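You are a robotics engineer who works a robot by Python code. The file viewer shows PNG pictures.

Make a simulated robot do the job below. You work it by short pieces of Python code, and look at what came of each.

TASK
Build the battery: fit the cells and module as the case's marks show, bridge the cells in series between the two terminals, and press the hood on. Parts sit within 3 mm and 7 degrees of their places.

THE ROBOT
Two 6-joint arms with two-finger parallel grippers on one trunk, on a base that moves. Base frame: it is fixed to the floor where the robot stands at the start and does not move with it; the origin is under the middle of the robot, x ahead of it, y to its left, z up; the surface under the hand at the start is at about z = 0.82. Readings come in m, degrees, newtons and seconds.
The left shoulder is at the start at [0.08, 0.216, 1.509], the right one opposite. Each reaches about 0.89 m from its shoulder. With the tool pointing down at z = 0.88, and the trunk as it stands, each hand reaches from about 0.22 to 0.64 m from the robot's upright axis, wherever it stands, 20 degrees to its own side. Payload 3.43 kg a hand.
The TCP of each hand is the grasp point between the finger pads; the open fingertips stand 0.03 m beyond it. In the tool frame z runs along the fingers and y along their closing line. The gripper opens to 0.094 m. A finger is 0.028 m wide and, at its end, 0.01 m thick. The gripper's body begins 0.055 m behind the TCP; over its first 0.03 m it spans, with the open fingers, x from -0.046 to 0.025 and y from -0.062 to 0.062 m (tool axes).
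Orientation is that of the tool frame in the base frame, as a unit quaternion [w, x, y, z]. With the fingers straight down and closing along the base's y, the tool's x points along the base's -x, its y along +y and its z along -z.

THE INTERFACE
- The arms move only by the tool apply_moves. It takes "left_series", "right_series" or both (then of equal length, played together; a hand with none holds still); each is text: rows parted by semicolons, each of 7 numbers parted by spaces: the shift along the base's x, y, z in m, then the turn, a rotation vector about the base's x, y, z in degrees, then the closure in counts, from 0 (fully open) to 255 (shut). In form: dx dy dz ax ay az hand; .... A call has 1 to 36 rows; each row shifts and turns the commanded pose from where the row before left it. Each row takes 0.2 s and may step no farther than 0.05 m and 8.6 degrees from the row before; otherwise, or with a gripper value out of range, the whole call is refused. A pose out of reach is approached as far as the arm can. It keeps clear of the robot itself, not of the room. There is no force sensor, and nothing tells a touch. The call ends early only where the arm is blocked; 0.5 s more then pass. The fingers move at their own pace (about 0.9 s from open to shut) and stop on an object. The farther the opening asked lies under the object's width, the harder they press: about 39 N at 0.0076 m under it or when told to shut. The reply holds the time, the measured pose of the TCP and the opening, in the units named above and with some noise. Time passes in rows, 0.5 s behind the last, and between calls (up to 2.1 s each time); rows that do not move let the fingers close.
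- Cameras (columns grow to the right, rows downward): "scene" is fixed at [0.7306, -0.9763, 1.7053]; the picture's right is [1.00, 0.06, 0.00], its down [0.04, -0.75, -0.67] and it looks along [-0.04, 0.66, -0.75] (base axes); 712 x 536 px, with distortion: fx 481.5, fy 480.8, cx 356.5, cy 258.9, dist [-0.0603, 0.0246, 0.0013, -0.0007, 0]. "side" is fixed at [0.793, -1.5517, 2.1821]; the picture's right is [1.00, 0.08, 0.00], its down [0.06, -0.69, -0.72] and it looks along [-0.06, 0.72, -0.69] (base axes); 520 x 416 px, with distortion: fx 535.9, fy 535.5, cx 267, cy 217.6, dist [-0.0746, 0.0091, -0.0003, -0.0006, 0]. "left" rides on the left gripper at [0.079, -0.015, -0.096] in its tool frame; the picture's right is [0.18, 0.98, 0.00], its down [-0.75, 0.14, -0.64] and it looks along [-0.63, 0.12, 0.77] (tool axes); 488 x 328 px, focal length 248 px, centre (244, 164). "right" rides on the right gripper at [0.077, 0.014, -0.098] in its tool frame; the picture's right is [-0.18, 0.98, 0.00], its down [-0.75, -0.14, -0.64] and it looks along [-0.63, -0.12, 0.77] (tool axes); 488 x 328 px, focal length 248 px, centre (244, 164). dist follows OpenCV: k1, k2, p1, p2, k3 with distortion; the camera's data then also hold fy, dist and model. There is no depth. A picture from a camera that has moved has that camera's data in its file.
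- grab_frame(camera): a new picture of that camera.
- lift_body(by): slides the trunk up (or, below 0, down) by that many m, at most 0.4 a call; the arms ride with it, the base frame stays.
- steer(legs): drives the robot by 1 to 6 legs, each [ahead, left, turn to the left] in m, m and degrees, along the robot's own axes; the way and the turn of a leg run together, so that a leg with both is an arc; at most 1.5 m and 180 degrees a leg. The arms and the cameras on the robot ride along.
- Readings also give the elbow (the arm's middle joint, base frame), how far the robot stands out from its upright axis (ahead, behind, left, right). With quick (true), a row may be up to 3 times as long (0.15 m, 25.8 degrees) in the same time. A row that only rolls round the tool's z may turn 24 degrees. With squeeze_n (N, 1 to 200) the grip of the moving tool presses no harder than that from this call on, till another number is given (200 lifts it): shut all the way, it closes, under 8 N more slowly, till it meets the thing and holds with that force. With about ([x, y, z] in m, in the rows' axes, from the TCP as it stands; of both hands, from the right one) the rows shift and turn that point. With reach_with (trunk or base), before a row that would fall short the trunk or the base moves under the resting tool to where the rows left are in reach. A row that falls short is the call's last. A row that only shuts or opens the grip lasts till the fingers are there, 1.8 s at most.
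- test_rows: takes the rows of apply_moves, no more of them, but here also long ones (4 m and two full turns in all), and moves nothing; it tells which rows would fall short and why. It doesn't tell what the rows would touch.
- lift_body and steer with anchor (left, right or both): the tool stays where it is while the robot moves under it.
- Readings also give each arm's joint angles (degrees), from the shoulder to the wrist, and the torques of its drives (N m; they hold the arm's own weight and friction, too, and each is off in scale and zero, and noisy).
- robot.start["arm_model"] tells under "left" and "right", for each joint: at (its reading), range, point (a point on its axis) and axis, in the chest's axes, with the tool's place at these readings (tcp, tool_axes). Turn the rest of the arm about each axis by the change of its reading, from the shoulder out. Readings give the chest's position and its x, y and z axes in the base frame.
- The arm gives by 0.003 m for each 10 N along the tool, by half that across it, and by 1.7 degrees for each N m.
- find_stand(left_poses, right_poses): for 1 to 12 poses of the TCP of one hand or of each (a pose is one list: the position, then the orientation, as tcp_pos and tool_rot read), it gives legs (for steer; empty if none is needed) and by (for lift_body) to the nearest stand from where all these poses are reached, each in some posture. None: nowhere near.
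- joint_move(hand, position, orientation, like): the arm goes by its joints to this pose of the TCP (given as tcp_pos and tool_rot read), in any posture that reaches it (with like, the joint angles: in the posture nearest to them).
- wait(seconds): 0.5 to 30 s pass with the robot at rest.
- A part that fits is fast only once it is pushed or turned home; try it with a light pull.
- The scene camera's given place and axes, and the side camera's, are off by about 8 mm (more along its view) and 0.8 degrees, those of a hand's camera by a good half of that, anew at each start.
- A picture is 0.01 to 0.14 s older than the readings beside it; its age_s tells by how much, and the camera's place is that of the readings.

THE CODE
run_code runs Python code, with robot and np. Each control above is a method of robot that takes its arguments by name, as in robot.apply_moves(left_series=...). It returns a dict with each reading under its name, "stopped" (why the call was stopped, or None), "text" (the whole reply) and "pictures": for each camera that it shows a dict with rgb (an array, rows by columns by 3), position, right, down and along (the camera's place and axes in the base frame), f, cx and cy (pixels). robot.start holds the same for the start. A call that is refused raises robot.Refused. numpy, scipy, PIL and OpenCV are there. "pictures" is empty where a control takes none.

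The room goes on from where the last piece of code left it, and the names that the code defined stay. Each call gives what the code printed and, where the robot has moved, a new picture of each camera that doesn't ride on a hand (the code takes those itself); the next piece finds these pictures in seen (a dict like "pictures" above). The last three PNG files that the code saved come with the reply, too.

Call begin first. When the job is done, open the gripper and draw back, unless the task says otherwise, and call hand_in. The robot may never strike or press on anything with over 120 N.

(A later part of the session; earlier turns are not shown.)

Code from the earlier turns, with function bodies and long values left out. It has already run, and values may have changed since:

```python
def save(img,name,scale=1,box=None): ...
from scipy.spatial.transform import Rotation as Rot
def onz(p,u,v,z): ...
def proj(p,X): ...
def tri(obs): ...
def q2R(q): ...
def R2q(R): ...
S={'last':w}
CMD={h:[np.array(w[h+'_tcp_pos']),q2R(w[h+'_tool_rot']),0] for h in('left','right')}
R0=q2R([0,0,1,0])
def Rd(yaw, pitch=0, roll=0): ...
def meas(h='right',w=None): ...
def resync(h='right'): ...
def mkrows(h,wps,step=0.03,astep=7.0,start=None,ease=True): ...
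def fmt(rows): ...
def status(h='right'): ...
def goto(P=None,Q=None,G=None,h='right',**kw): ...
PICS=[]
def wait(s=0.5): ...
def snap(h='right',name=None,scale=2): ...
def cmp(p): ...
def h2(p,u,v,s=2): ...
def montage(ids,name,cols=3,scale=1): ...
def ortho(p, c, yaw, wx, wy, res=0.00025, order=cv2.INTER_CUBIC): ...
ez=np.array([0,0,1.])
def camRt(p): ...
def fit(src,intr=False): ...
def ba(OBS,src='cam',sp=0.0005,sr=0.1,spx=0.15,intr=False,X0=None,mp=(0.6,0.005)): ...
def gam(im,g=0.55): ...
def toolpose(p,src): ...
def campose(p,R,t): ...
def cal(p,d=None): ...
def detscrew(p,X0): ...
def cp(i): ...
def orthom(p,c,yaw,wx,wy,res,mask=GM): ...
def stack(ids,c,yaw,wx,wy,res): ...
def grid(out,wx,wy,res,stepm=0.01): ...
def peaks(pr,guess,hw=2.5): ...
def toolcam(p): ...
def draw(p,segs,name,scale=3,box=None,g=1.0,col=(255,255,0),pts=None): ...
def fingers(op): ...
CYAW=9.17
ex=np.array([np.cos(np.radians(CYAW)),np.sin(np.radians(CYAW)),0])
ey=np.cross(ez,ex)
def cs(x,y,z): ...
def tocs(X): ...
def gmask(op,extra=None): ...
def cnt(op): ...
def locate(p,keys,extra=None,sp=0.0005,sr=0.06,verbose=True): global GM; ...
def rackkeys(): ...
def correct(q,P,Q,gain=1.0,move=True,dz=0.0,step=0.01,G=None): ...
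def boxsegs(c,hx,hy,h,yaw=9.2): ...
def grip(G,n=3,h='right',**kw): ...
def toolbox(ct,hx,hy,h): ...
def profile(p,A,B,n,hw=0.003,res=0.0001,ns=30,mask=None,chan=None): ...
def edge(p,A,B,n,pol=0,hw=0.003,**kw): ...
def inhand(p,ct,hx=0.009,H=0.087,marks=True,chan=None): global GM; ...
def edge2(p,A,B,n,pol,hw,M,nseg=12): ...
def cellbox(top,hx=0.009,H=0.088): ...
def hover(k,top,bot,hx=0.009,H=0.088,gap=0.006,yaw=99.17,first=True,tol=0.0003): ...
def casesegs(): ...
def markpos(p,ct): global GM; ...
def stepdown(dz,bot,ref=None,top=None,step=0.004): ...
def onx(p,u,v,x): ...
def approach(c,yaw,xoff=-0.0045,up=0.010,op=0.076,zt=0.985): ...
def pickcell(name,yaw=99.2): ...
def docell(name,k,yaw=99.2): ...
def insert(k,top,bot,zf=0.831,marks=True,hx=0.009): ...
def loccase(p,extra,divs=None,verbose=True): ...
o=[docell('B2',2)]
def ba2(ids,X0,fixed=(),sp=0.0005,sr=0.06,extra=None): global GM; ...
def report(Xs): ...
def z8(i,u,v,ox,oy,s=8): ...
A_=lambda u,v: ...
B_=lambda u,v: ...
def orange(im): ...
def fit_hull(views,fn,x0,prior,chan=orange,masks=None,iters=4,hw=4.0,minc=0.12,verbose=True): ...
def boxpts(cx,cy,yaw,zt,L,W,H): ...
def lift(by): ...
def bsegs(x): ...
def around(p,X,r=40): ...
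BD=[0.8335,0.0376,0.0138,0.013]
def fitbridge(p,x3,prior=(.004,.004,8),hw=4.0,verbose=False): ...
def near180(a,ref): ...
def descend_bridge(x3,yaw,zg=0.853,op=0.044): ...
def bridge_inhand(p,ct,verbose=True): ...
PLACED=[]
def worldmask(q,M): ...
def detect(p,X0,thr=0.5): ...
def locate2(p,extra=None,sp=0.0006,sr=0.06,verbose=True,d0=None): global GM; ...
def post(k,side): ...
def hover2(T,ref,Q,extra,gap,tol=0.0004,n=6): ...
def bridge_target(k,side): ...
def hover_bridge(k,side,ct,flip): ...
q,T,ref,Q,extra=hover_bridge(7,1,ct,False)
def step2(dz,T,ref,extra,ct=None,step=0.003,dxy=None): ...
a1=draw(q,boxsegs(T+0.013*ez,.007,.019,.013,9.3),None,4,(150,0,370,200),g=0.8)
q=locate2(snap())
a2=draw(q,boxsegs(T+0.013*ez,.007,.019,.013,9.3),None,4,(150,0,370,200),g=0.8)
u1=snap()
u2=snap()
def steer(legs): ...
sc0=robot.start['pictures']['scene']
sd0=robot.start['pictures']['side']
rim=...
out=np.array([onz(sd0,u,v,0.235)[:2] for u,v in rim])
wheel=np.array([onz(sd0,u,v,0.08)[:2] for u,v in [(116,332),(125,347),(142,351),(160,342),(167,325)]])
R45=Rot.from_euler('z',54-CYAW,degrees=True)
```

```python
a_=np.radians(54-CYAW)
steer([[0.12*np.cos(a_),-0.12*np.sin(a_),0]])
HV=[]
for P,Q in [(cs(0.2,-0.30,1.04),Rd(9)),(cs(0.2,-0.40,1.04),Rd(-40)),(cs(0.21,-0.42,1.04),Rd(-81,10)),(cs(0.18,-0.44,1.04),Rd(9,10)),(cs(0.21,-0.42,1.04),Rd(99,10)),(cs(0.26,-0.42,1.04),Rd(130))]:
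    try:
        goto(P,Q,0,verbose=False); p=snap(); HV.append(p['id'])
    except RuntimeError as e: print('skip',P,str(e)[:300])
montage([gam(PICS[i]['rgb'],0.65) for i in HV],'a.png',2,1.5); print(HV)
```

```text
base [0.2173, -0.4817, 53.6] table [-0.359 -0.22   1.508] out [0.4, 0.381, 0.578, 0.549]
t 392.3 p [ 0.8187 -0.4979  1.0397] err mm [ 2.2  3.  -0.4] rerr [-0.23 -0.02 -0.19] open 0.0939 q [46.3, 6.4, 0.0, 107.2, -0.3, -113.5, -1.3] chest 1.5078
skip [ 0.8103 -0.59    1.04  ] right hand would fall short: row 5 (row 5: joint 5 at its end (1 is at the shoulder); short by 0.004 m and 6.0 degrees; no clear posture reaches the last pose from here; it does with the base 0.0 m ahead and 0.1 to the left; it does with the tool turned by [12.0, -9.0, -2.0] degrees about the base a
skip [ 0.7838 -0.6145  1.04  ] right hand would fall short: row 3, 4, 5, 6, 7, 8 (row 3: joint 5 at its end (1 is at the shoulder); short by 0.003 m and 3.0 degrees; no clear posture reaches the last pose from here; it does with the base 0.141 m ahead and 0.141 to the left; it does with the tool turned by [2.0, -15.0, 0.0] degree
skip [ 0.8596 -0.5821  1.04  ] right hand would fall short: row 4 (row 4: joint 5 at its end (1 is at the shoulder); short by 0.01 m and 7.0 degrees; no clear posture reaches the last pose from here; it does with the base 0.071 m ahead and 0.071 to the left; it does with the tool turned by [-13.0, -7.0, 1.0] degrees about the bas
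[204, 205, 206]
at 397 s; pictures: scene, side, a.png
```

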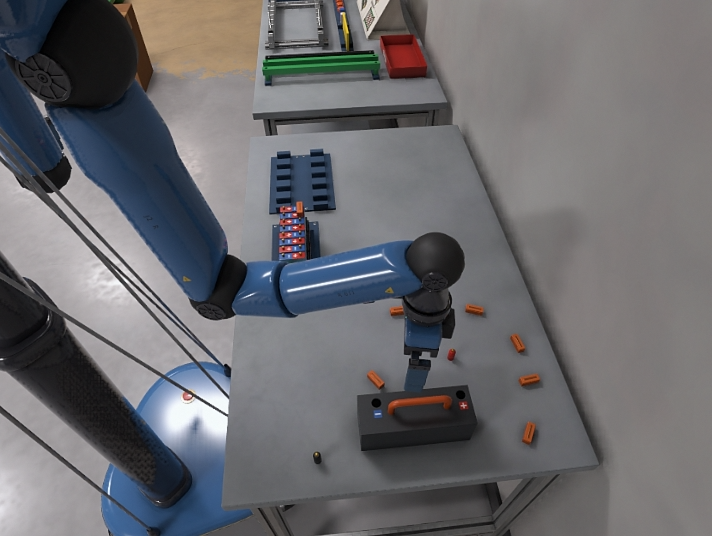

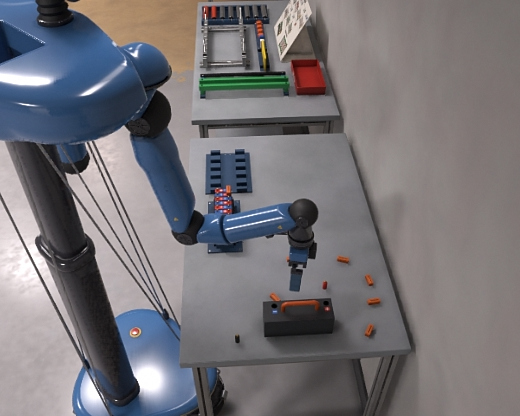

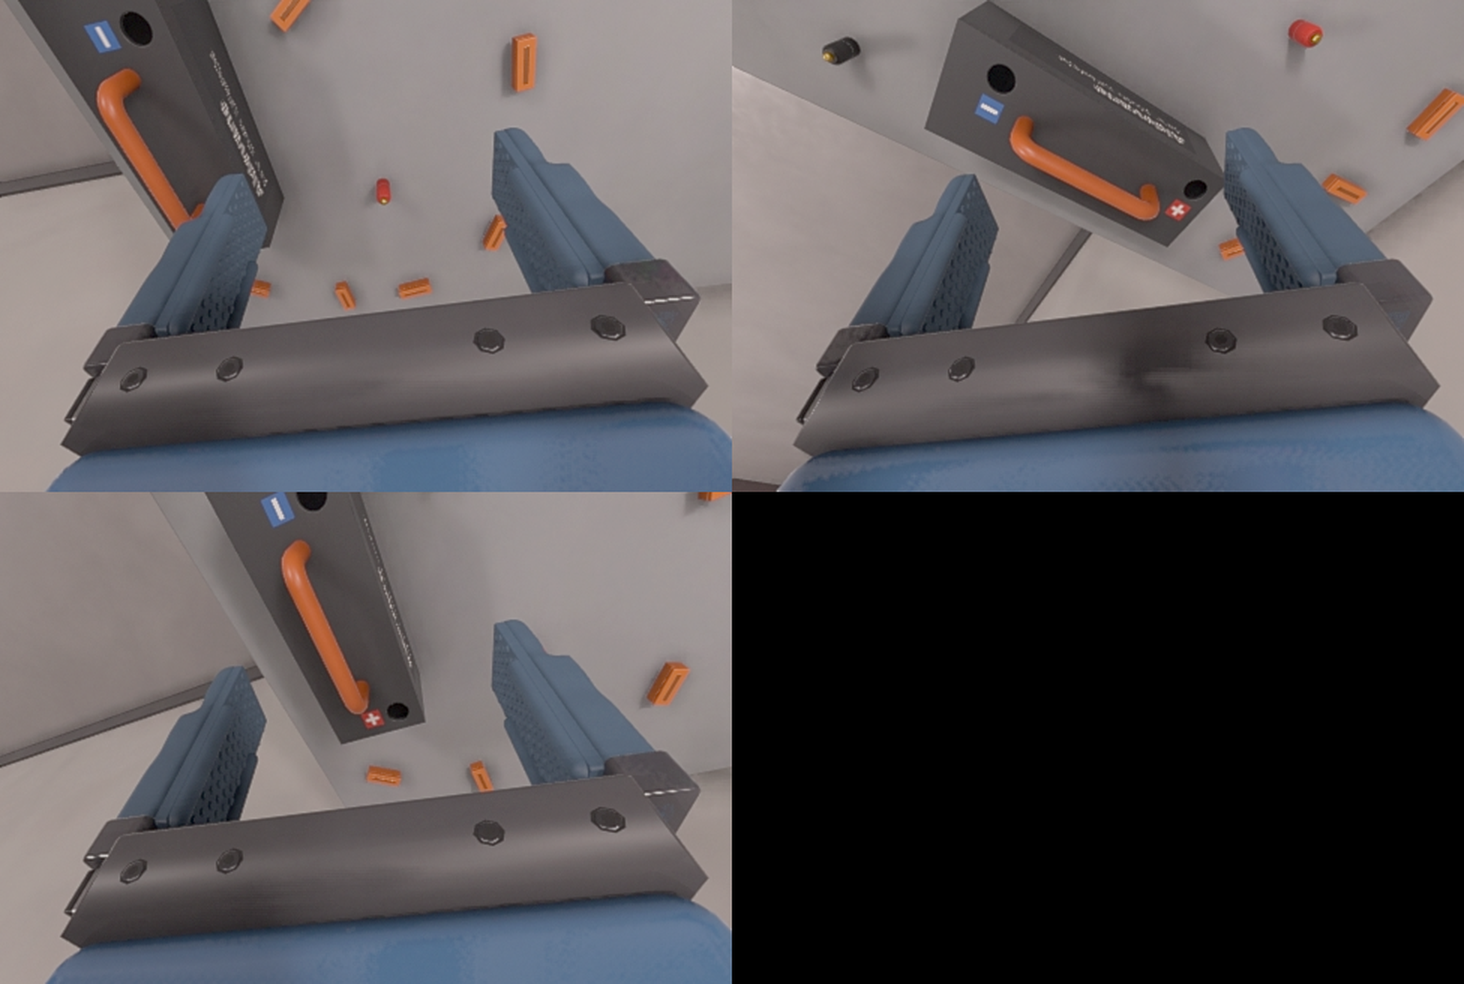

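```python
for i in HV:
    p=PICS[i]; print(i,tocs(p['tcp']),(p['R']*R0.inv()).as_rotvec(degrees=True).round(1),tocs(p['cmd'][0]),(p['cmd'][1]*R0.inv()).as_rotvec(degrees=True).round(1),p['q'],p['position'],p['along'])
wait(); status(); print(S['last']['text'])
```

```text
204 [ 0.2018 -0.2969  1.0412] [-0.2 -0.1  8.5] [ 0.2  -0.3   1.04] [ 0. -0.  9.] [41.0, 2.0, 0.0, 112.7, -0.3, -114.6, 4.0] [ 0.705  -0.4661  1.138 ] [ 0.6447 -0.0267 -0.7639]
205 [ 0.1984 -0.3978  1.0383] [  0.    0.2 -40.1] [ 0.2  -0.4   1.04] [ -0.  -0. -40.] [57.3, 3.0, 0.0, 111.1, 0.0, -114.3, 36.5] [ 0.7474 -0.509   1.137 ] [ 0.4039 -0.4968 -0.7682]
206 [ 0.2055 -0.4025  1.0394] [-3.   1.8 -1.7] [ 0.21 -0.42  1.04] [-8.6  7.4 98.7] [56.2, 4.8, 0.0, 108.7, -3.5, -115.3, -2.2] [ 0.729  -0.5517  1.1365] [ 0.5995 -0.1798 -0.7799]
t 397.4 p [ 0.803  -0.5733  1.0395] err mm [-7.3 16.7 -0.5] rerr [   4.47   -8.7  -100.47] open 0.0939 q [56.2, 4.8, 0.0, 108.7, -3.5, -115.3, -2.0] chest 1.5076
clock: 397.4
left_tcp_pos: [-0.1227, -0.0503, 1.0313]
left_tool_rot: [-0.001, 0.901, -0.435, 0.0]
left_opening: 0.094
left_joint angles: [77.7, -3.3, 0.0, 116.7, 0.1, -113.3, -2.9]
left_joint torques: [1.48, 7.11, 0.13, 6.98, 0.06, -0.01, 0.1]
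left_elbow: [0.0764, -0.2782, 1.1436]
right_tcp_pos: [0.803, -0.5733, 1.0395]
right_tool_rot: [-0.018, 0.017, 0.999, -0.027]
right_opening: 0.0939
right_joint angles: [56.2, 4.8, 0.0, 108.7, -3.5, -115.3, -2.0]
right_joint torques: [-0.4, 9.81, 0.29, 6.17, -0.06, 0.08, 0.08]
right_elbow: [0.5057, -0.549, 1.1497]
trunk travel left (down, up): [-0.84, 0.0]
robot x, y, heading: [0.2169, -0.4818, 53.6]
stands out: [0.343, 0.38, 0.579, 0.58]
chest position: [0.2173, -0.4837, 1.5076]
chest axes: [[0.5923, 0.8057, -0.0001], [-0.8057, 0.5923, 0.0001], [0.0001, 0.0, 1.0]]
at 397 s; pictures: scene, side
```

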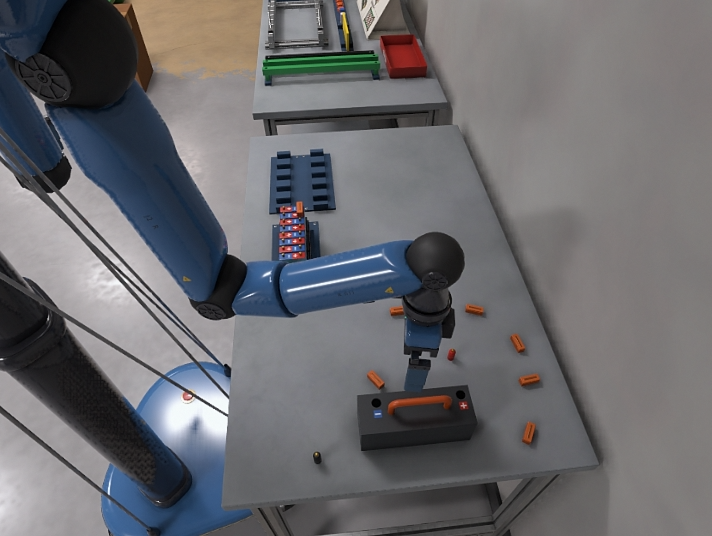

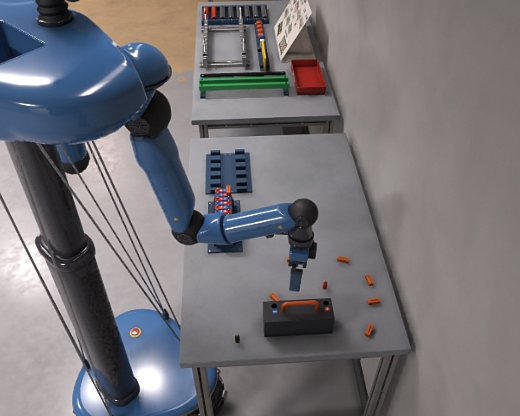

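```python
resync('right')
def run(h,wps,step=0.03,astep=7.0,check=True,verbose=True,ztol=0.008,**kw):
    rows,end=mkrows(h,wps,step,astep)
    for i in range(0,len(rows),36):
        ch=rows[i:i+36]
        if check:
            t=robot.test_rows(**{h+'_series':fmt(ch)})
            if t['text'].strip()!='every row is in reach': raise RuntimeError('TEST '+t['text'])
        w=robot.apply_moves(**{h+'_series':fmt(ch)},**kw); S['last']=w
        for r_ in ch:
            CMD[h][0]=CMD[h][0]+r_[:3]; CMD[h][1]=Rot.from_rotvec(r_[3:6],degrees=True)*CMD[h][1]; CMD[h][2]=r_[6]
        p_,R_=meas(h); e=p_-CMD[h][0]; er=np.degrees((R_*CMD[h][1].inv()).magnitude())
        extra_keys=[k for k in w if k not in KEYS0]
        if w['stopped'] or np.abs(e[:2]).max()>0.009 or abs(e[2])>(ztol if check else 0.03) or er>2.5 or extra_keys:
            print('OFF',w['stopped'],e,er,extra_keys); print(w['text']); resync(h); raise SystemError('did not arrive')
    if verbose: status(h)
    return w
KEYS0=set(S['last'].keys())
goto(cs(0.2,-0.38,1.02),Rd(9))
v0,v1,v2=[cp(i) for i in HV]
def m15(p,u,v,ox=0,oy=0): return (p,(u-ox+.5)/1.5-.5,(v-oy+.5)/1.5-.5)
A0=lambda u,v:m15(v0,u,v);A1=lambda u,v:m15(v1,u,v,732);A2=lambda u,v:m15(v2,u,v,0,492)
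HP={}
for k,o in dict(holeM=[A0(136,28),A1(1001,78),A2(313,497)],holeP=[A1(1195,189),A2(398,711)],markM=[A0(102,37),A1(990,108),A2(277,509)],markP=[A1(1177,210),A2(373,718)],cPn=[A1(1169,246),A2(341,743)],cPf=[A1(1223,188),A2(425,722)],redtip=[A0(384,201),A1(1315,38)],hand1=[A0(110,92),A1(1020,135),A2(293,563)]).items():
    HP[k],e=tri(o); print(k,HP[k],tocs(HP[k]),e)
print('blk',onz(*A1(829,57),HP['redtip'][2]),tocs(onz(*A1(829,57),HP['redtip'][2])))
# bridges from the start picture
o=orange(sc0['rgb'])>0.3
BR={}
for n,(u,v) in dict(b1=(373,216),b2=(399,311),b3=(474,310),b4=(518,343),b5=(529,380),b6=(529,433),b7=(375.5,380)).items():
    m_=np.argwhere(o[int(v)-14:int(v)+15,int(u)-14:int(u)+15])+[int(v)-14,int(u)-14]
    P=np.array([onz(sc0,b_,a_,0.827) for a_,b_ in m_]); c=P.mean(0); ev=np.linalg.eigh(np.cov((P-c)[:,:2].T))[1][:,1]
    x3,_=fit_hull([sc0],lambda y:boxpts(*y,*BD),[c[0],c[1],np.degrees(np.arctan(ev[1]/ev[0]))],np.array([.005,.005,20]),verbose=False,hw=2)
    BR[n]=x3; print(n,x3,tocs(np.r_[x3[:2],0]))
```

```text
OFF None [-0.0014 -0.0015 -0.0011] 0.26168428236430225 ["right joints allow a turn about the tool's z of"]
clock: 398.3
left_tcp_pos: [-0.1227, -0.0502, 1.0313]
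left_tool_rot: [-0.001, 0.901, -0.435, 0.0]
left_opening: 0.094
left_joint angles: [77.7, -3.3, 0.0, 116.7, 0.1, -113.3, -2.9]
left_joint torques: [1.5, 7.1, 0.3, 6.81, 0.07, 0.04, 0.05]
left_elbow: [0.0764, -0.2782, 1.1436]
right_tcp_pos: [0.7926, -0.5536, 1.0189]
right_tool_rot: [0.002, -0.078, 0.997, -0.001]
right_opening: 0.0939
right_joint angles: [54.7, 1.3, 0.0, 109.5, -0.1, -110.6, -9.9]
right_joint torques: [0.31, 9.56, 0.31, 6.18, 0.06, -0.01, 0.12]
right_elbow: [0.4807, -0.5469, 1.1468]
right joints allow a turn about the tool's z of: [180.0, -160.0]
trunk travel left (down, up): [-0.84, 0.0]
robot x, y, heading: [0.2169, -0.4818, 53.6]
stands out: [0.34, 0.38, 0.579, 0.561]
chest position: [0.2174, -0.4837, 1.5076]
chest axes: [[0.5923, 0.8057, -0.0001], [-0.8057, 0.5923, 0.0001], [0.0001, 0.0, 1.0]]
Traceback (most recent call last):
  File "code54", line 20, in <module>
    goto(cs(0.2,-0.38,1.02),Rd(9))
    ~~~~^^^^^^^^^^^^^^^^^^^^^^^^^^
  File "code4", line 45, in goto
    def goto(P=None,Q=None,G=None,h='right',**kw): return run(h,[(P,Q,G)],**kw)
                                                          ~~~^^^^^^^^^^^^^^^^^^
  File "code54", line 16, in run
    print('OFF',w['stopped'],e,er,extra_keys); print(w['text']); resync(h); raise SystemError('did not arrive')
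                                                                            ^^^^^^^^^^^^^^^^^^^^^^^^^^^^^^^^^^^
SystemError: did not arrive
at 398 s; pictures: scene, side
```

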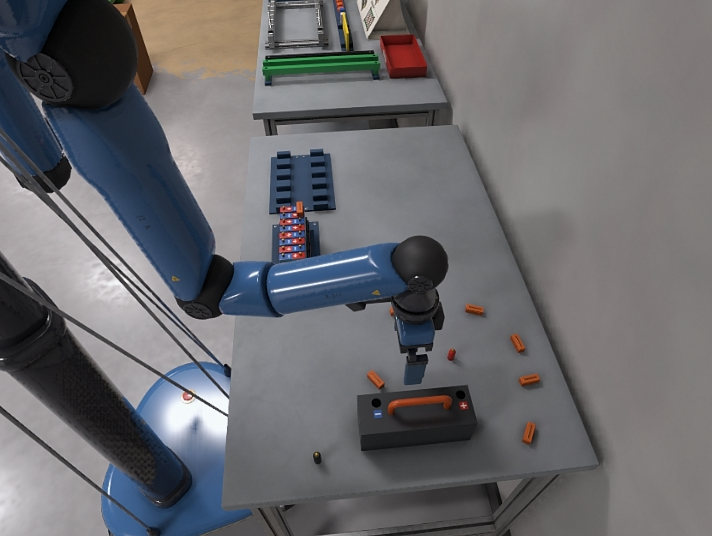

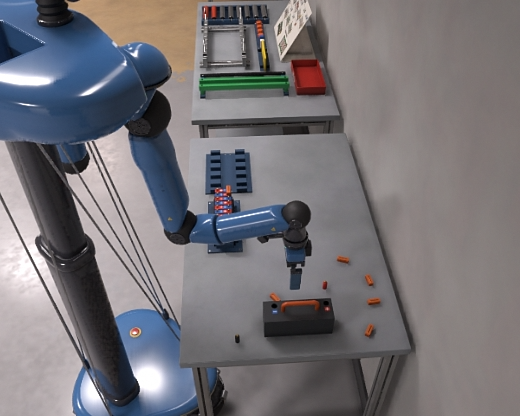

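```python
KEYS0|={"right joints allow a turn about the tool's z of","left joints allow a turn about the tool's z of"}
v0,v1,v2=[cp(i) for i in HV]
def m15(p,u,v,ox=0,oy=0): return (p,(u-ox+.5)/1.5-.5,(v-oy+.5)/1.5-.5)
A0=lambda u,v:m15(v0,u,v);A1=lambda u,v:m15(v1,u,v,732);A2=lambda u,v:m15(v2,u,v,0,492)
HP={}
for k,o in dict(holeM=[A0(136,28),A1(1001,78),A2(313,497)],holeP=[A1(1195,189),A2(398,711)],markM=[A0(102,37),A1(990,108),A2(277,509)],markP=[A1(1177,210),A2(373,718)],cPn=[A1(1169,246),A2(341,743)],cPf=[A1(1223,188),A2(425,722)],redtip=[A0(384,201),A1(1315,38)],hand1=[A0(110,92),A1(1020,135),A2(293,563)]).items():
    HP[k],e=tri(o); print(k,HP[k],tocs(HP[k]),e)
print('blk',onz(*A1(829,57),HP['redtip'][2]),tocs(onz(*A1(829,57),HP['redtip'][2])))
o=orange(sc0['rgb'])>0.3
BR={}
for n,(u,v) in dict(b1=(373,216),b2=(399,311),b3=(474,310),b4=(518,343),b5=(529,380),b6=(529,433),b7=(375.5,380)).items():
    m_=np.argwhere(o[int(v)-14:int(v)+15,int(u)-14:int(u)+15])+[int(v)-14,int(u)-14]
    P=np.array([onz(sc0,b_,a_,0.827) for a_,b_ in m_]); c=P.mean(0); ev=np.linalg.eigh(np.cov((P-c)[:,:2].T))[1][:,1]
    x3,_=fit_hull([sc0],lambda y:boxpts(*y,*BD),[c[0],c[1],np.degrees(np.arctan(ev[1]/ev[0]))],np.array([.005,.005,20]),verbose=False,hw=2)
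    BR[n]=x3; print(n,x3,tocs(np.r_[x3[:2],0]))
for n,vv in dict(b2=[v0],b3=[v1,v2],b4=[v0],b5=[v0],b6=[v2],b7=[v0]).items():
    x3,r_=fit_hull(vv,lambda y:boxpts(*y,*BD),BR[n],np.array([.008,.008,20]),verbose=False,hw=6,iters=6,masks=[gmask(0.094)]*2); print(n,x3,r_)
    if r_ is not None and r_<0.5: BR[n]=x3
```

```text
holeM [ 0.7452 -0.6007  0.8981] [ 0.1441 -0.4202  0.8981] [array([-0.4,  0.5]), array([1.3, 0.3]), array([-0.6, -1.9])]
holeP [ 0.8921 -0.5759  0.904 ] [ 0.2931 -0.4191  0.904 ] [array([-0. , -0.1]), array([-0. ,  0.1])]
markM [ 0.7484 -0.6222  0.8975] [ 0.1438 -0.4419  0.8975] [array([-0.4, -0.7]), array([0.1, 0.3]), array([0.5, 0.3])]
markP [ 0.8933 -0.5955  0.9074] [ 0.2911 -0.4386  0.9074] [array([-0.1, -0.3]), array([-0. ,  0.3])]
cPn [ 0.9249 -0.6305  0.893 ] [ 0.3167 -0.4782  0.893 ] [array([-0.2, -0.4]), array([-0. ,  0.4])]
cPf [ 0.8894 -0.5569  0.9279] [ 0.2934 -0.3999  0.9279] [array([-0.6, -1. ]), array([-0.1,  1.1])]
redtip [ 0.8988 -0.457   0.8482] [ 0.3186 -0.3028  0.8482] [array([-0.3, -0.4]), array([0.7, 0. ])]
hand1 [ 0.7711 -0.6145  0.9231] [ 0.1675 -0.438   0.9231] [array([ 0. , -0.7]), array([0.4, 2. ]), array([ 0.9, -1.4])]
blk [ 0.6428 -0.6853  0.8482] [ 0.0295 -0.4873  0.8482]
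b1 [  0.7167  -0.0406 -34.2727] [0.2052 0.1373 0.    ]
b2 [ 0.7859 -0.3432 11.6256] [ 0.2252 -0.1725  0.    ]
b3 [  0.9553  -0.3307 -12.3141] [ 0.3946 -0.1871  0.    ]
b4 [  1.0395  -0.4132 -71.3044] [ 0.4645 -0.2819  0.    ]
b5 [ 1.0499 -0.4987 16.1174] [ 0.4612 -0.368   0.    ]
b6 [ 1.0309 -0.6099 67.764 ] [ 0.4246 -0.4748  0.    ]
b7 [  0.7404  -0.5153 -46.5341] [ 0.153  -0.3351  0.    ]
b2 [ 0.7886 -0.3478 12.0477] 0.27888122541061444
b3 [  0.9574  -0.3347 -11.1489] 0.17622400302278704
b4 [  1.0419  -0.418  -70.4543] 0.37354660255464583
b5 [ 1.0528 -0.5035 14.9242] 0.18159585862907693
b6 [ 1.0325 -0.6134 67.2987] 0.39816865513685495
b7 [  0.7442  -0.5198 -48.2475] 0.2215878455529868
at 398 s; pictures: none, as the robot has not moved
```

```python
print('wall foot',[tocs(onz(*A0(u,v),0)).round(3) for u,v in((5,194),(110,177))],[tocs(onz(*A2(u,v),0)).round(3) for u,v in((5,763),(190,704))])
BIAS=np.zeros(3)
def upd_bias(q):
    global BIAS
    BIAS=0.5*BIAS+0.5*(q['tp']-CMD['right'][0])
def pick_bridge(n,yaw=None,down=0.0):
    x3=BR[n]; yaw=x3[2] if yaw is None else near180(x3[2],yaw)
    cur=CMD['right'][0]; zt=max(1.0,0.89+down)
    goto([cur[0],cur[1],max(cur[2],0.995)],verbose=False)
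    y0=(CMD['right'][1]*R0.inv()).as_rotvec(degrees=True)[2]; mid=(cur+np.r_[x3[:2],0])/2
    run('right',[([mid[0],mid[1],1.02],Rd((y0+yaw)/2),cnt(0.044)),(np.r_[x3[:2],zt],Rd(yaw),None)],verbose=False,step=0.035,astep=8)
    if down: lift(-down)
    x3,q,ct=descend_bridge(x3,yaw); BR[n]=x3
    assert abs(ct[0])<0.002 and abs(ct[1])<0.002
    p0=PICS[-1]; e0=bridge_inhand(p0,ct)
    grip(cnt(0.019),2); grip(255,3)
    assert 0.011<S['last']['right_opening']<0.015
    goto(CMD['right'][0]+0.025*ez,step=0.012,verbose=False)
    e1=bridge_inhand(snap(),ct); dx=(e1[0]+e1[1])/2; assert abs(dx)<0.0015
    ct=ct+[dx,0,0]
    if down: lift(down+0.005)
    if CMD['right'][0][2]<1.0: goto(np.r_[CMD['right'][0][:2],1.0],verbose=False)
    return ct
def place_bridge(k,side,ct,flip):
    T,yw,L=bridge_target(k,side); yw=yw-(180 if flip else 0)
    cur=CMD['right'][0]; y0=(CMD['right'][1]*R0.inv()).as_rotvec(degrees=True)[2]; mid=(cur+T)/2
    goto([mid[0],mid[1],1.02],Rd((y0+yw)/2),verbose=False,step=0.035,astep=8)
    goto([T[0],T[1],1.0],Rd(yw),verbose=False,step=0.035,astep=8)
    upd_bias(locate2(snap()))
    q,T,ref,Q,extra=hover_bridge(k,side,ct,flip); upd_bias(q)
    assert len(q['obs'])>=1
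    z0=(q['tp']+q['tR'].apply(ref)-T)[2]
    q,b,lag0=step2(z0-0.007,T,ref,extra,ct)
    if b[2]>0.009: raise RuntimeError('on top of the posts?')
    dxy=-np.r_[b[:2],0]*0.5
    q,b,lag=step2(0.004,T,ref,extra,ct,dxy=dxy)
    q,b,lag=step2(b[2]+0.0035,T,ref,extra,ct)
    if b[2]>0.0015: raise RuntimeError('not seated')
    goto(CMD['right'][0]+0.002*ez,verbose=False)
    grip(cnt(0.021),3); goto(CMD['right'][0]+0.038*ez,step=0.012,verbose=False)
    grip(cnt(0.06),2)
    PLACED.append((T+0.013*ez,0.0075,0.0195,0.013))
    q=locate2(snap())
    return draw(q,boxsegs(T+0.013*ez,.007,.019,.013,9.3),None,3,(130,0,370,200),g=0.8)
ct=pick_bridge('b2')
save(place_bridge(6,-1,ct,False),'a.png')
```

```text
wall foot [array([ 0.594, -1.681,  0.   ]), array([ 0.603, -1.271,  0.   ])] [array([ 0.592, -2.333,  0.   ]), array([ 0.608, -1.326,  0.   ])]
  err [ -1.56  -2.03 -30.91] [-0.36  0.06 -0.01] rms 0.30037558080399823
  err [0.19 0.54 0.18] [-0.34 -0.01 -0.29] rms 0.5142946203564444
  bridge [ 0.7879 -0.3483 11.5729] in tool [-0.27  0.38 19.32]
  in hand: near -0.04 94 far 0.38 86 side 0.43
  grip 203 open 0.0194 None
  grip 255 open 0.0133 None
  in hand: near 0.79 96 far 2.11 77 side -0.06
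  loc d [ 0.14  0.6  -0.18] C5+(0.1,-0.2) C5-(-0.0,-0.0) C6+(-0.1,0.0) C6-(0.1,0.2)
  target [-0.0187  0.0505  0.9175] 100.11695413999699 0.021905349829447498
  loc d [ 0.55  0.28 -0.01] C4-(-0.1,-0.0) C5+(0.1,0.0) C5-(-0.0,0.0)
  err mm [-0.63 -0.29 -0.71] deg [ 0.11 -0.16  0.03] n 3
  err mm [-0.66 -0.24 -0.72] deg [ 0.12 -0.17  0.03] n 3
  err mm [-0.63 -0.21 -0.77] deg [ 0.08 -0.21  0.03] n 3
  err mm [ 0.65  0.49 -1.24] deg [ 0.15 -0.2   0.05] n 3
  err mm [ 0.58  0.62 -0.88] deg [ 0.13 -0.26  0.06] n 3
  err mm [-0.66 -0.35  0.17] deg [ 0.13 -0.24  0.02] n 3
  off [0.9 0.5 6.7] lagz -1.3 rot [-0.13  0.22 -0.08] tq [10.54, 6.44, 0.26] n 3 [np.float64(2.77), np.float64(-2.67)]
  off [-0.2  0.6  3.2] lagz -0.8 rot [-0.18  0.18 -0.06] tq [10.81, 6.48, 0.3] n 3 [np.float64(2.02), np.float64(-1.55)]
  off [-0.1  0.2  2.3] lagz 5.0 rot [-0.06  0.16 -0.11] tq [7.86, 2.18, 0.71] n 4 [np.float64(1.5), np.float64(-1.57)]
Traceback (most recent call last):
  File "code56", line 47, in <module>
    save(place_bridge(6,-1,ct,False),'a.png')
         ~~~~~~~~~~~~^^^^^^^^^^^^^^^
  File "code56", line 39, in place_bridge
    if b[2]>0.0015: raise RuntimeError('not seated')
                    ^^^^^^^^^^^^^^^^^^^^^^^^^^^^^^^^
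RuntimeError: not seated
at 418 s; pictures: scene, side
```

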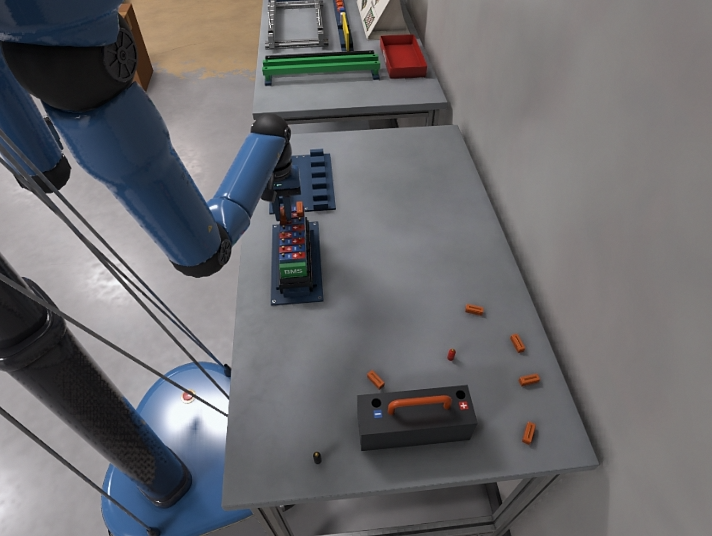

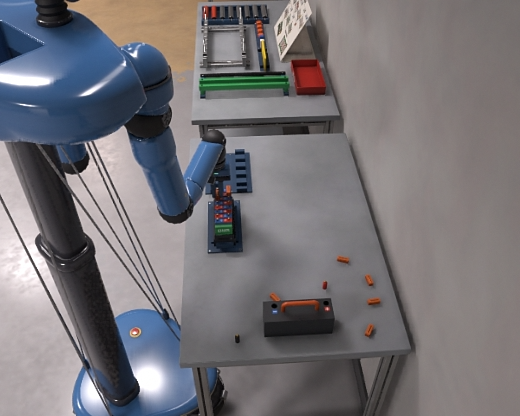

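```python
T,yw,L=bridge_target(6,-1)
goto(CMD['right'][0]+0.0035*ez,verbose=False)
ims=[PICS[i]['rgb'][60:200,190:330] for i in range(len(PICS)-16,len(PICS))]
montage(ims,'b.png',6,2)
grip(cnt(0.021),3); goto(CMD['right'][0]+0.038*ez,step=0.012,verbose=False)
grip(cnt(0.07),2)
PLACED.append((T+0.013*ez,0.0075,0.0195,0.013))
q=locate2(snap())
a1=draw(q,boxsegs(T+0.013*ez,.007,.019,.013,yw-90),None,4,(150,0,370,200),g=0.8)
goto(cs(-0.055,0.05,0.975),Rd(9),0,verbose=False); q=locate2(snap())
a2=draw(q,boxsegs(T+0.013*ez,.007,.019,.013,yw-90),None,4,(150,0,370,200),g=0.8)
montage([a1,a2],'a.png',2)
```

```text
grip 198 open 0.0213 None
  grip 65 open 0.0695 None
  loc d [-0.84 -0.79 -0.1 ] C5+(0.1,-0.0) C5-(0.0,0.2) C6-(-0.0,-0.1) S2(-0.1,0.0) S5(-0.1,-0.2) S6(-0.8,-0.8)
  loc d [-0.22  0.09 -0.16] C4-(-0.2,-0.0) C5+(-0.0,0.0) C5-(-0.2,0.2) C6-(-0.1,-0.3) C8+(0.8,0.1) S1(-0.3,0.1) S2(0.3,0.1) S3(0.6,-0.3)
at 425 s; pictures: scene, side, b.png, a.png
```

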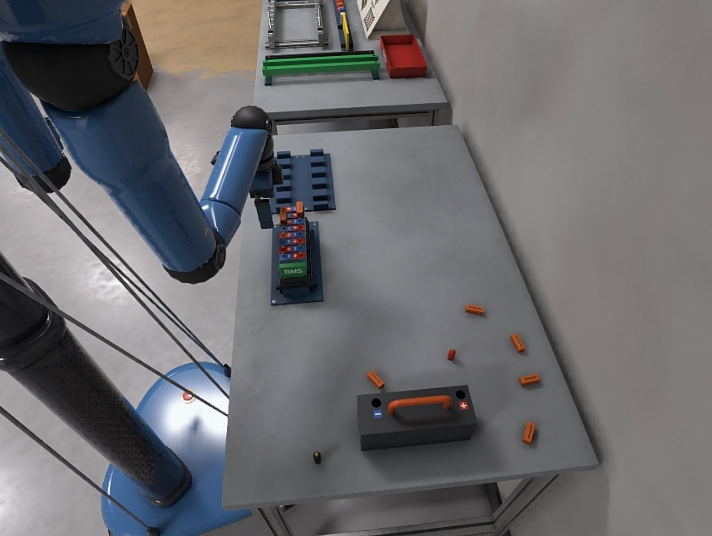

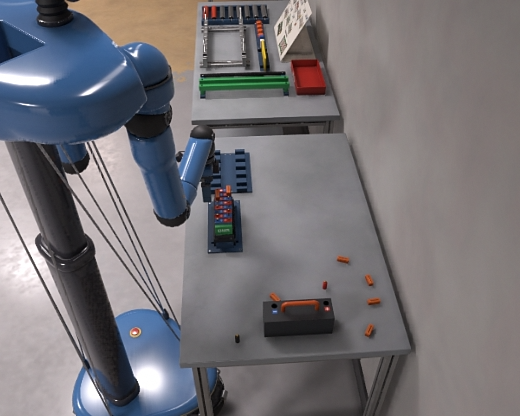

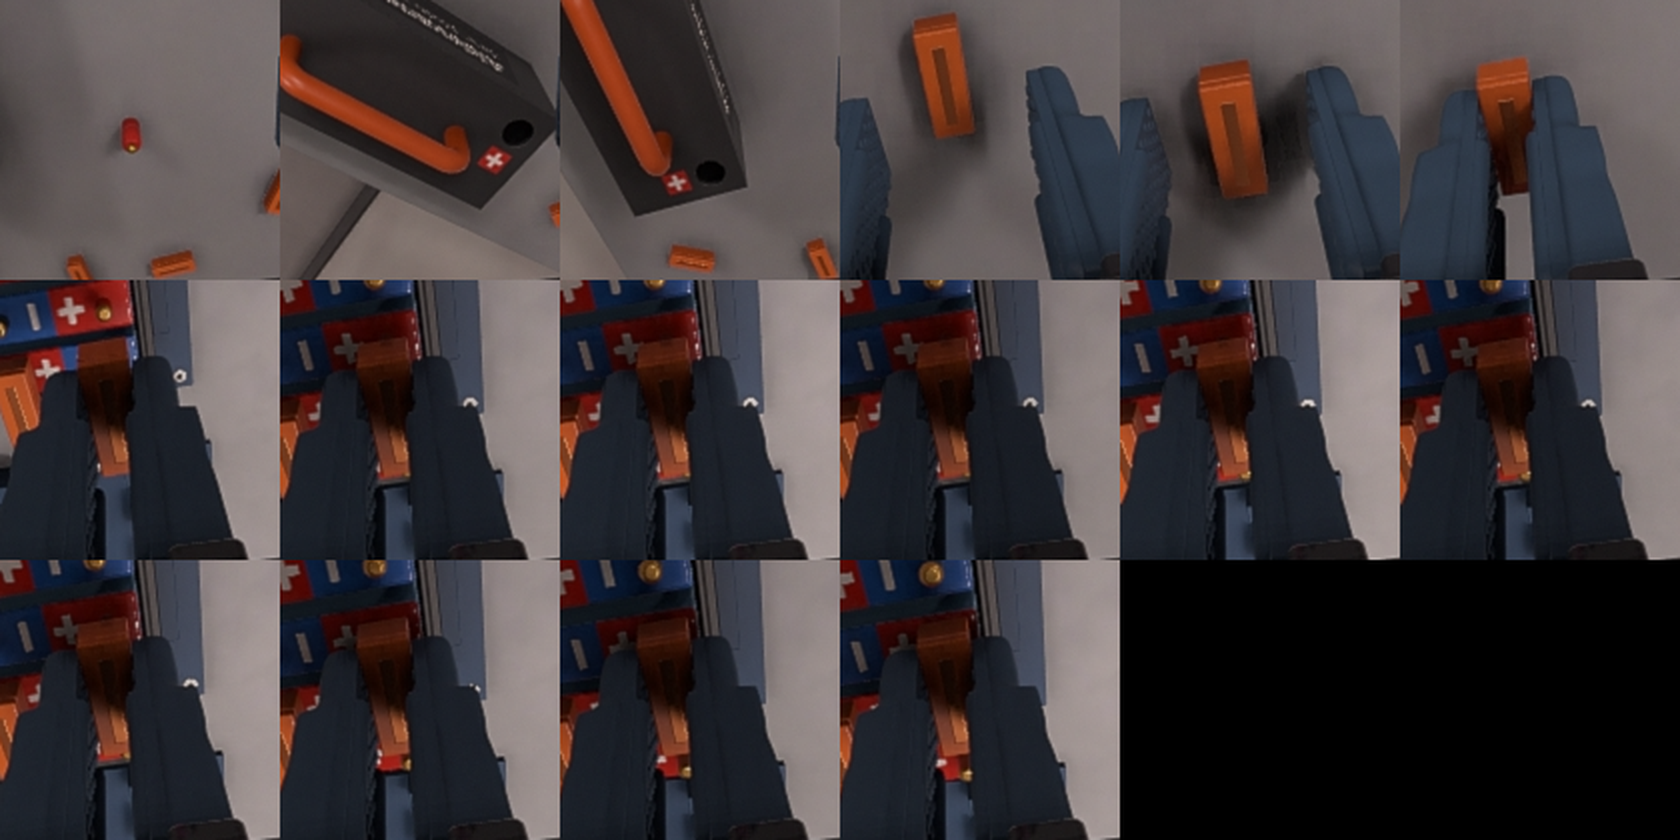

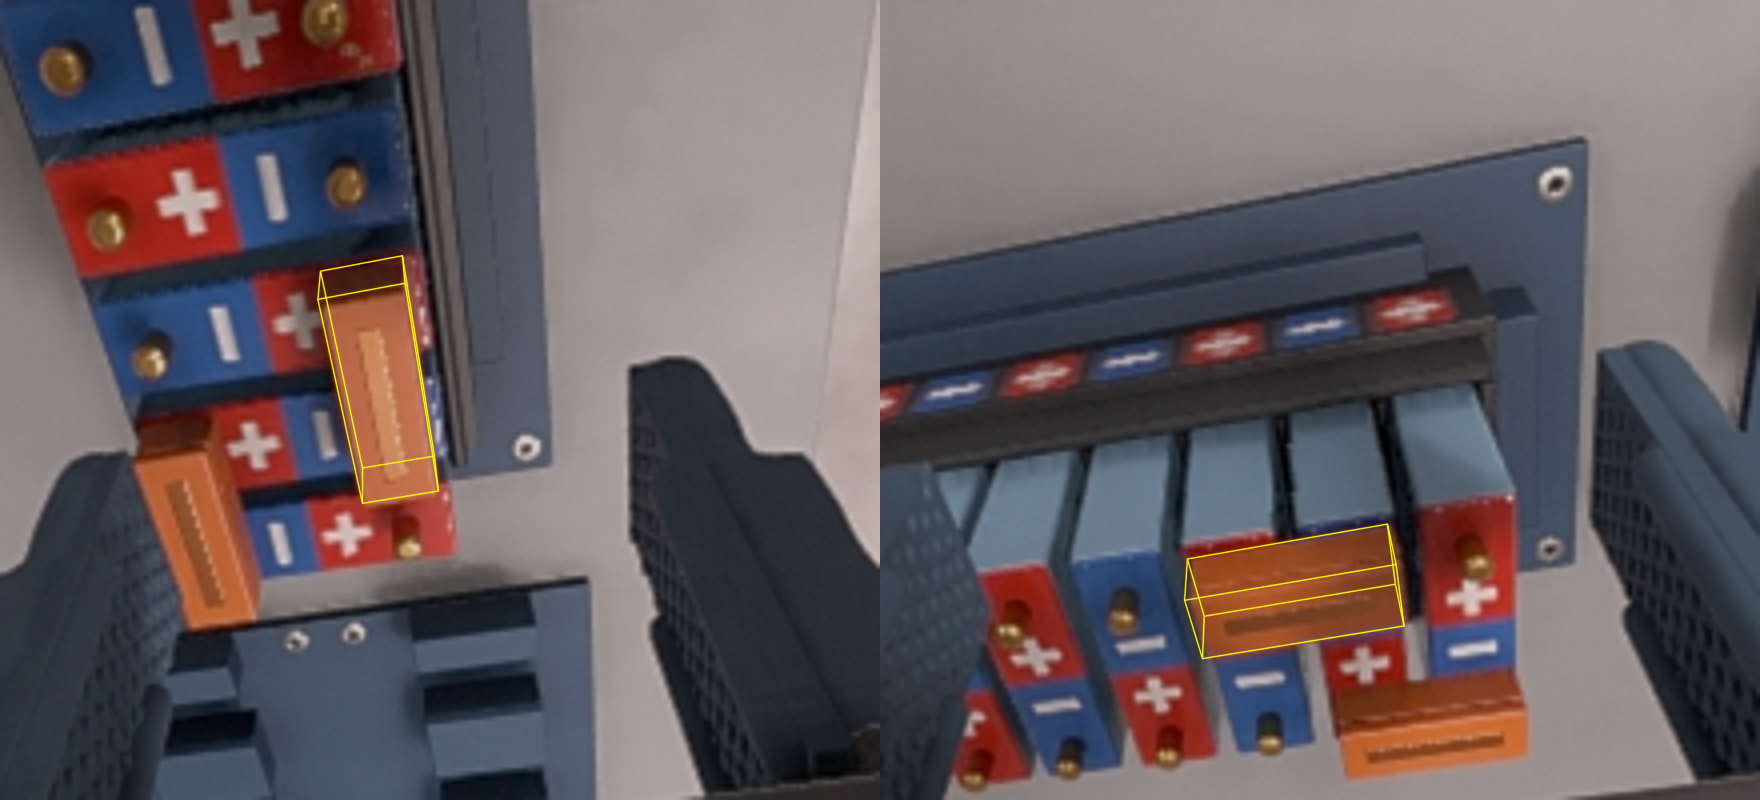

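```python
def pick_bridge(n,yaw=None,down=0.0):
    x3=BR[n]; yaw=x3[2] if yaw is None else near180(x3[2],yaw)
    cur=CMD['right'][0]; zt=max(1.0,0.89+down)
    goto([cur[0],cur[1],max(cur[2],0.995)],verbose=False)
    y0=(CMD['right'][1]*R0.inv()).as_rotvec(degrees=True)[2]; mid=(cur+np.r_[x3[:2],0])/2
    run('right',[([mid[0],mid[1],1.02],Rd((y0+yaw)/2),cnt(0.044)),(np.r_[x3[:2],zt],Rd(yaw),None)],verbose=False,step=0.035,astep=8)
    if down: lift(-down)
    x3,q,ct=descend_bridge(x3,yaw)
    grip(cnt(0.03),3)
    x3,q,r_=fitbridge(snap(),x3); ct=q['tR'].inv().apply(np.r_[x3[:2],BD[0]]-q['tp']); print('  settled',(ct*1000).round(2),r_); BR[n]=x3
    assert abs(ct[0])<0.002 and abs(ct[1])<0.002 and 0.017<ct[2]<0.023
    p0=PICS[-1]; e0=np.array(bridge_inhand(p0,ct))
    grip(cnt(0.019),1); grip(255,3)
    assert 0.011<S['last']['right_opening']<0.015
    goto(CMD['right'][0]+0.025*ez,step=0.012,verbose=False)
    e1=np.array(bridge_inhand(snap(),ct))
    A=np.array([[1,0.435],[1,0.805]])/0.15; sol=np.linalg.lstsq(np.r_[A,np.diag([1/0.4,1/1.5])],np.r_[(e1-e0)*1000/0.15,0,0],rcond=None)[0]/1000
    print('  shift dx,dz',(sol*1000).round(2)); assert np.abs(sol).max()<0.003
    ct=ct+[sol[0],0,sol[1]]
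    if down: lift(min(down+0.005,-S['last']['trunk travel left (down, up)'][1]*-1))
    if CMD['right'][0][2]<1.0: goto(np.r_[CMD['right'][0][:2],1.0],verbose=False)
    return ct
def hover2(T,ref,Q,extra,gap,tol=0.0006,n=5):
    for it in range(n):
        q=locate2(snap(),extra,verbose=(it==0))
        b=q['tp']+q['tR'].apply(ref); e=T+gap*ez-b; er=(Q*q['tR'].inv()).as_rotvec(degrees=True)
        print('  err mm',np.round([e@ex*1000,e@ey*1000,e[2]*1000],2),'deg',er.round(2),'n',len(q['obs']))
        if (np.hypot(e@ex,e@ey)<tol*(1+0.12*it) and np.abs(er).max()<0.6 and abs(e[2])<0.002) or it==n-1: break
        g=0.6 if np.abs(er).max()>0.45 else 0
        dR=Rot.from_rotvec(er*g,degrees=True); lever=q['tR'].apply(ref)
        goto(CMD['right'][0]+e*[0.7,0.7,0.6]-(dR.apply(lever)-lever),dR*CMD['right'][1],verbose=False)
    return q
ct=pick_bridge('b7')
save(place_bridge(5,1,ct,False),'a.png')
```

```text
err [ -4.17  -1.1  -29.36] [-0.02  0.1   1.12] rms 0.28775700775023205
  err [ 2.47  0.15 -3.17] [0.01 0.22 0.4 ] rms 0.2280723638993843
  err [ 0.52  0.19 -0.48] [-0.05  0.2   0.2 ] rms 0.28367116858667996
  bridge [  0.7422  -0.5208 -47.1001] in tool [-0.18  0.45 19.98]
  grip 174 open 0.0296 None
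  settled [-0.44  0.83 20.65] 0.2887708088267142
  in hand: near 0.12 95 far -0.16 118 side 0.76
  grip 203 open 0.0195 None
  grip 255 open 0.0135 None
  in hand: near 0.54 95 far 0.59 115 side 0.19
  shift dx,dz [0.06 0.84]
  loc d [ 0.69  0.07 -0.26] C4-(0.0,-0.1) C5+(0.0,0.0) C5-(-0.1,0.1)
  target [0.0195 0.0286 0.9175] 99.14661182292546 0.02210904125947522
  loc d [0.08 0.11 0.03] C4-(-0.0,-0.0)
  err mm [ 0.4   0.19 -1.88] deg [ 0.04 -0.32  0.14] n 1
  off [-0.3 -0.1  8.8] lagz 0.1 rot [-0.07  0.3  -0.13] tq [10.27, 7.01, 0.2] n 1 [np.float64(1.42), np.float64(-1.23)]
  off [0.8 0.5 2.8] lagz -1.9 rot [-0.06  0.31 -0.16] tq [9.89, 6.76, 0.21] n 3 [np.float64(2.63), np.float64(-1.47)]
  off [ 0.  -0.2 -0. ] lagz 1.6 rot [-0.04  0.15 -0.1 ] tq [8.22, 4.63, 0.42] n 2 [np.float64(1.08), np.float64(-1.58)]
  grip 198 open 0.021 None
  grip 92 open 0.0606 None
  loc d [-0.25  0.05  0.  ] C4+(-0.2,-0.1) C4-(0.0,-0.0) C5-(0.1,0.4) C8+(0.3,-0.1) S3(-0.6,-0.0)
at 452 s; pictures: scene, side, a.png
```

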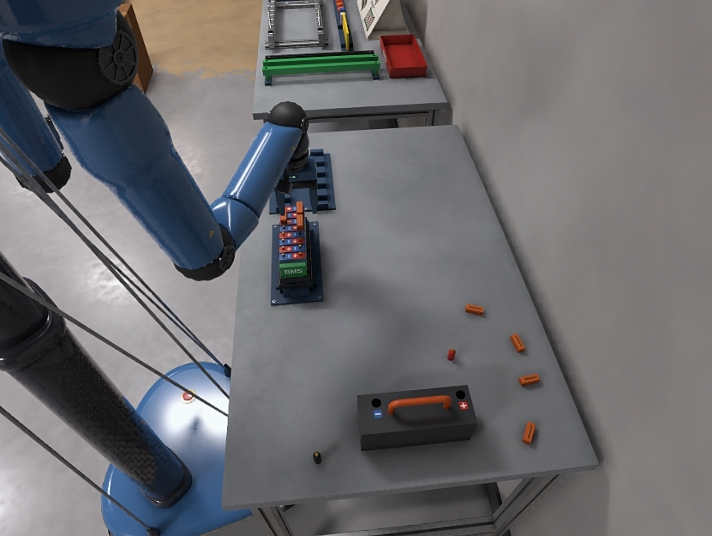

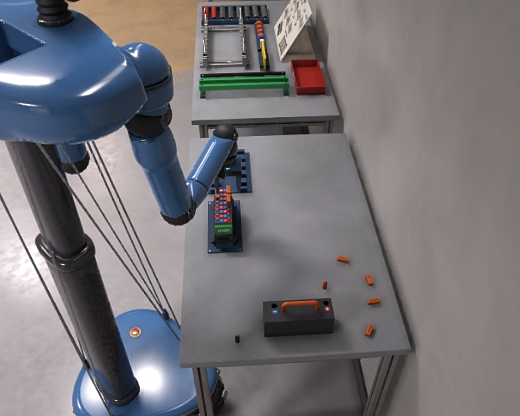

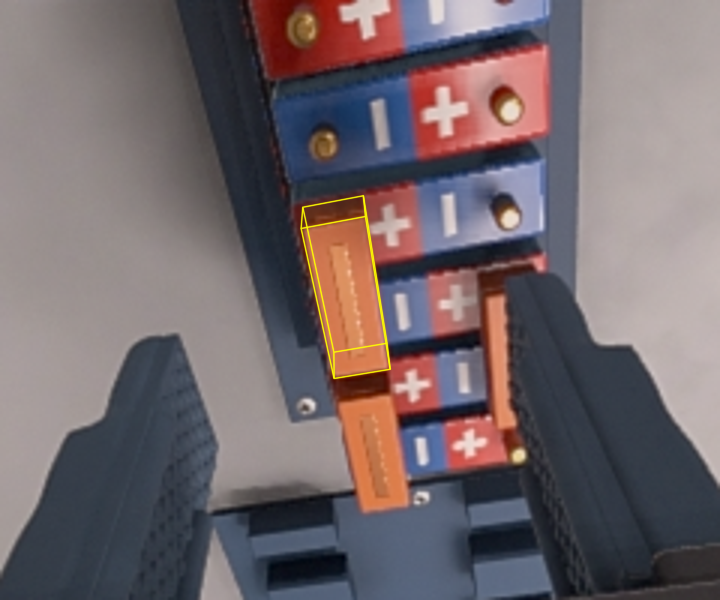

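```python
print(S['last']['trunk travel left (down, up)'])
ct=pick_bridge('b3',down=0.15)
print(S['last']['trunk travel left (down, up)'])
save(place_bridge(4,-1,ct,False),'a.png')
```

```text
[-0.84, 0.0]
  lift -0.1491 chest [0.2169, -0.4826, 1.3583] tcp [0.9583, -0.335, 0.8899] left [-0.122, -0.0484, 0.8814]
  err [  0.05  -0.18 -32.62] [-0.53 -0.06 -0.85] rms 0.33097737661125287
  err [ 0.34 -1.39  0.58] [ 0.04 -0.03 -0.64] rms 0.3456432024412054
  err [ 0.35 -0.14 -0.43] [0.05 0.04 0.27] rms 0.3504513375998195
  bridge [  0.9572  -0.3356 -12.2924] in tool [-0.36 -0.05 19.93]
  grip 174 open 0.0305 None
  settled [-0.14 -0.34 20.28] 0.32695557953170173
  in hand: near -0.03 96 far 0.08 106 side -0.16
  grip 203 open 0.0194 None
  grip 255 open 0.0132 None
  in hand: near -0.19 101 far 0.01 73 side 0.04
  shift dx,dz [-0.14  0.05]
  lift 0.1471 chest [0.2162, -0.4827, 1.5054] tcp [0.9568, -0.3357, 1.0277] left [-0.1221, -0.0487, 1.0305]
[-0.84, 0.0]
  loc d [-0.48  0.3  -0.19] C3+(0.0,-0.2) C3-(-0.0,-0.0) C4+(0.0,-0.0) C4-(0.0,0.3) S5(-0.3,0.1)
  target [-0.0189  0.0065  0.9175] 96.9751444412961 0.02182834539054911
  loc d [-0.43 -0.3  -0.12] C2+(-0.1,0.1) C2-(-0.0,-0.1) C3+(0.1,-0.0) C3-(0.0,-0.0)
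  err mm [-0.25  0.42 -3.35] deg [ 0.02 -0.41  0.1 ] n 4
  err mm [-0.35 -0.51 -2.23] deg [-0.06 -0.44  0.08] n 4
  err mm [-0.16 -0.18 -1.16] deg [-0.01 -0.38  0.06] n 4
  off [-0.5 -0.4  7.1] lagz 2.8 rot [ 0.02  0.4  -0.09] tq [8.6, 6.64, 0.22] n 4 [np.float64(2.81), np.float64(-2.28)]
  off [-0.5 -0.2  2.7] lagz 2.4 rot [-0.01  0.4  -0.1 ] tq [8.42, 6.48, 0.12] n 4 [np.float64(2.09), np.float64(-2.01)]
  off [-0.5  0.2 -0.2] lagz 5.7 rot [ 0.13  0.23 -0.03] tq [6.77, 3.84, 0.39] n 4 [np.float64(1.34), np.float64(-2.08)]
  grip 198 open 0.0216 None
  grip 92 open 0.0604 None
  loc d [-0.25 -0.3   0.04] C2-(-0.0,0.1) C3+(0.1,-0.0) C3-(0.0,0.1) C4-(-0.0,-0.2) S2(-0.3,0.4)
at 481 s; pictures: scene, side, a.png
```

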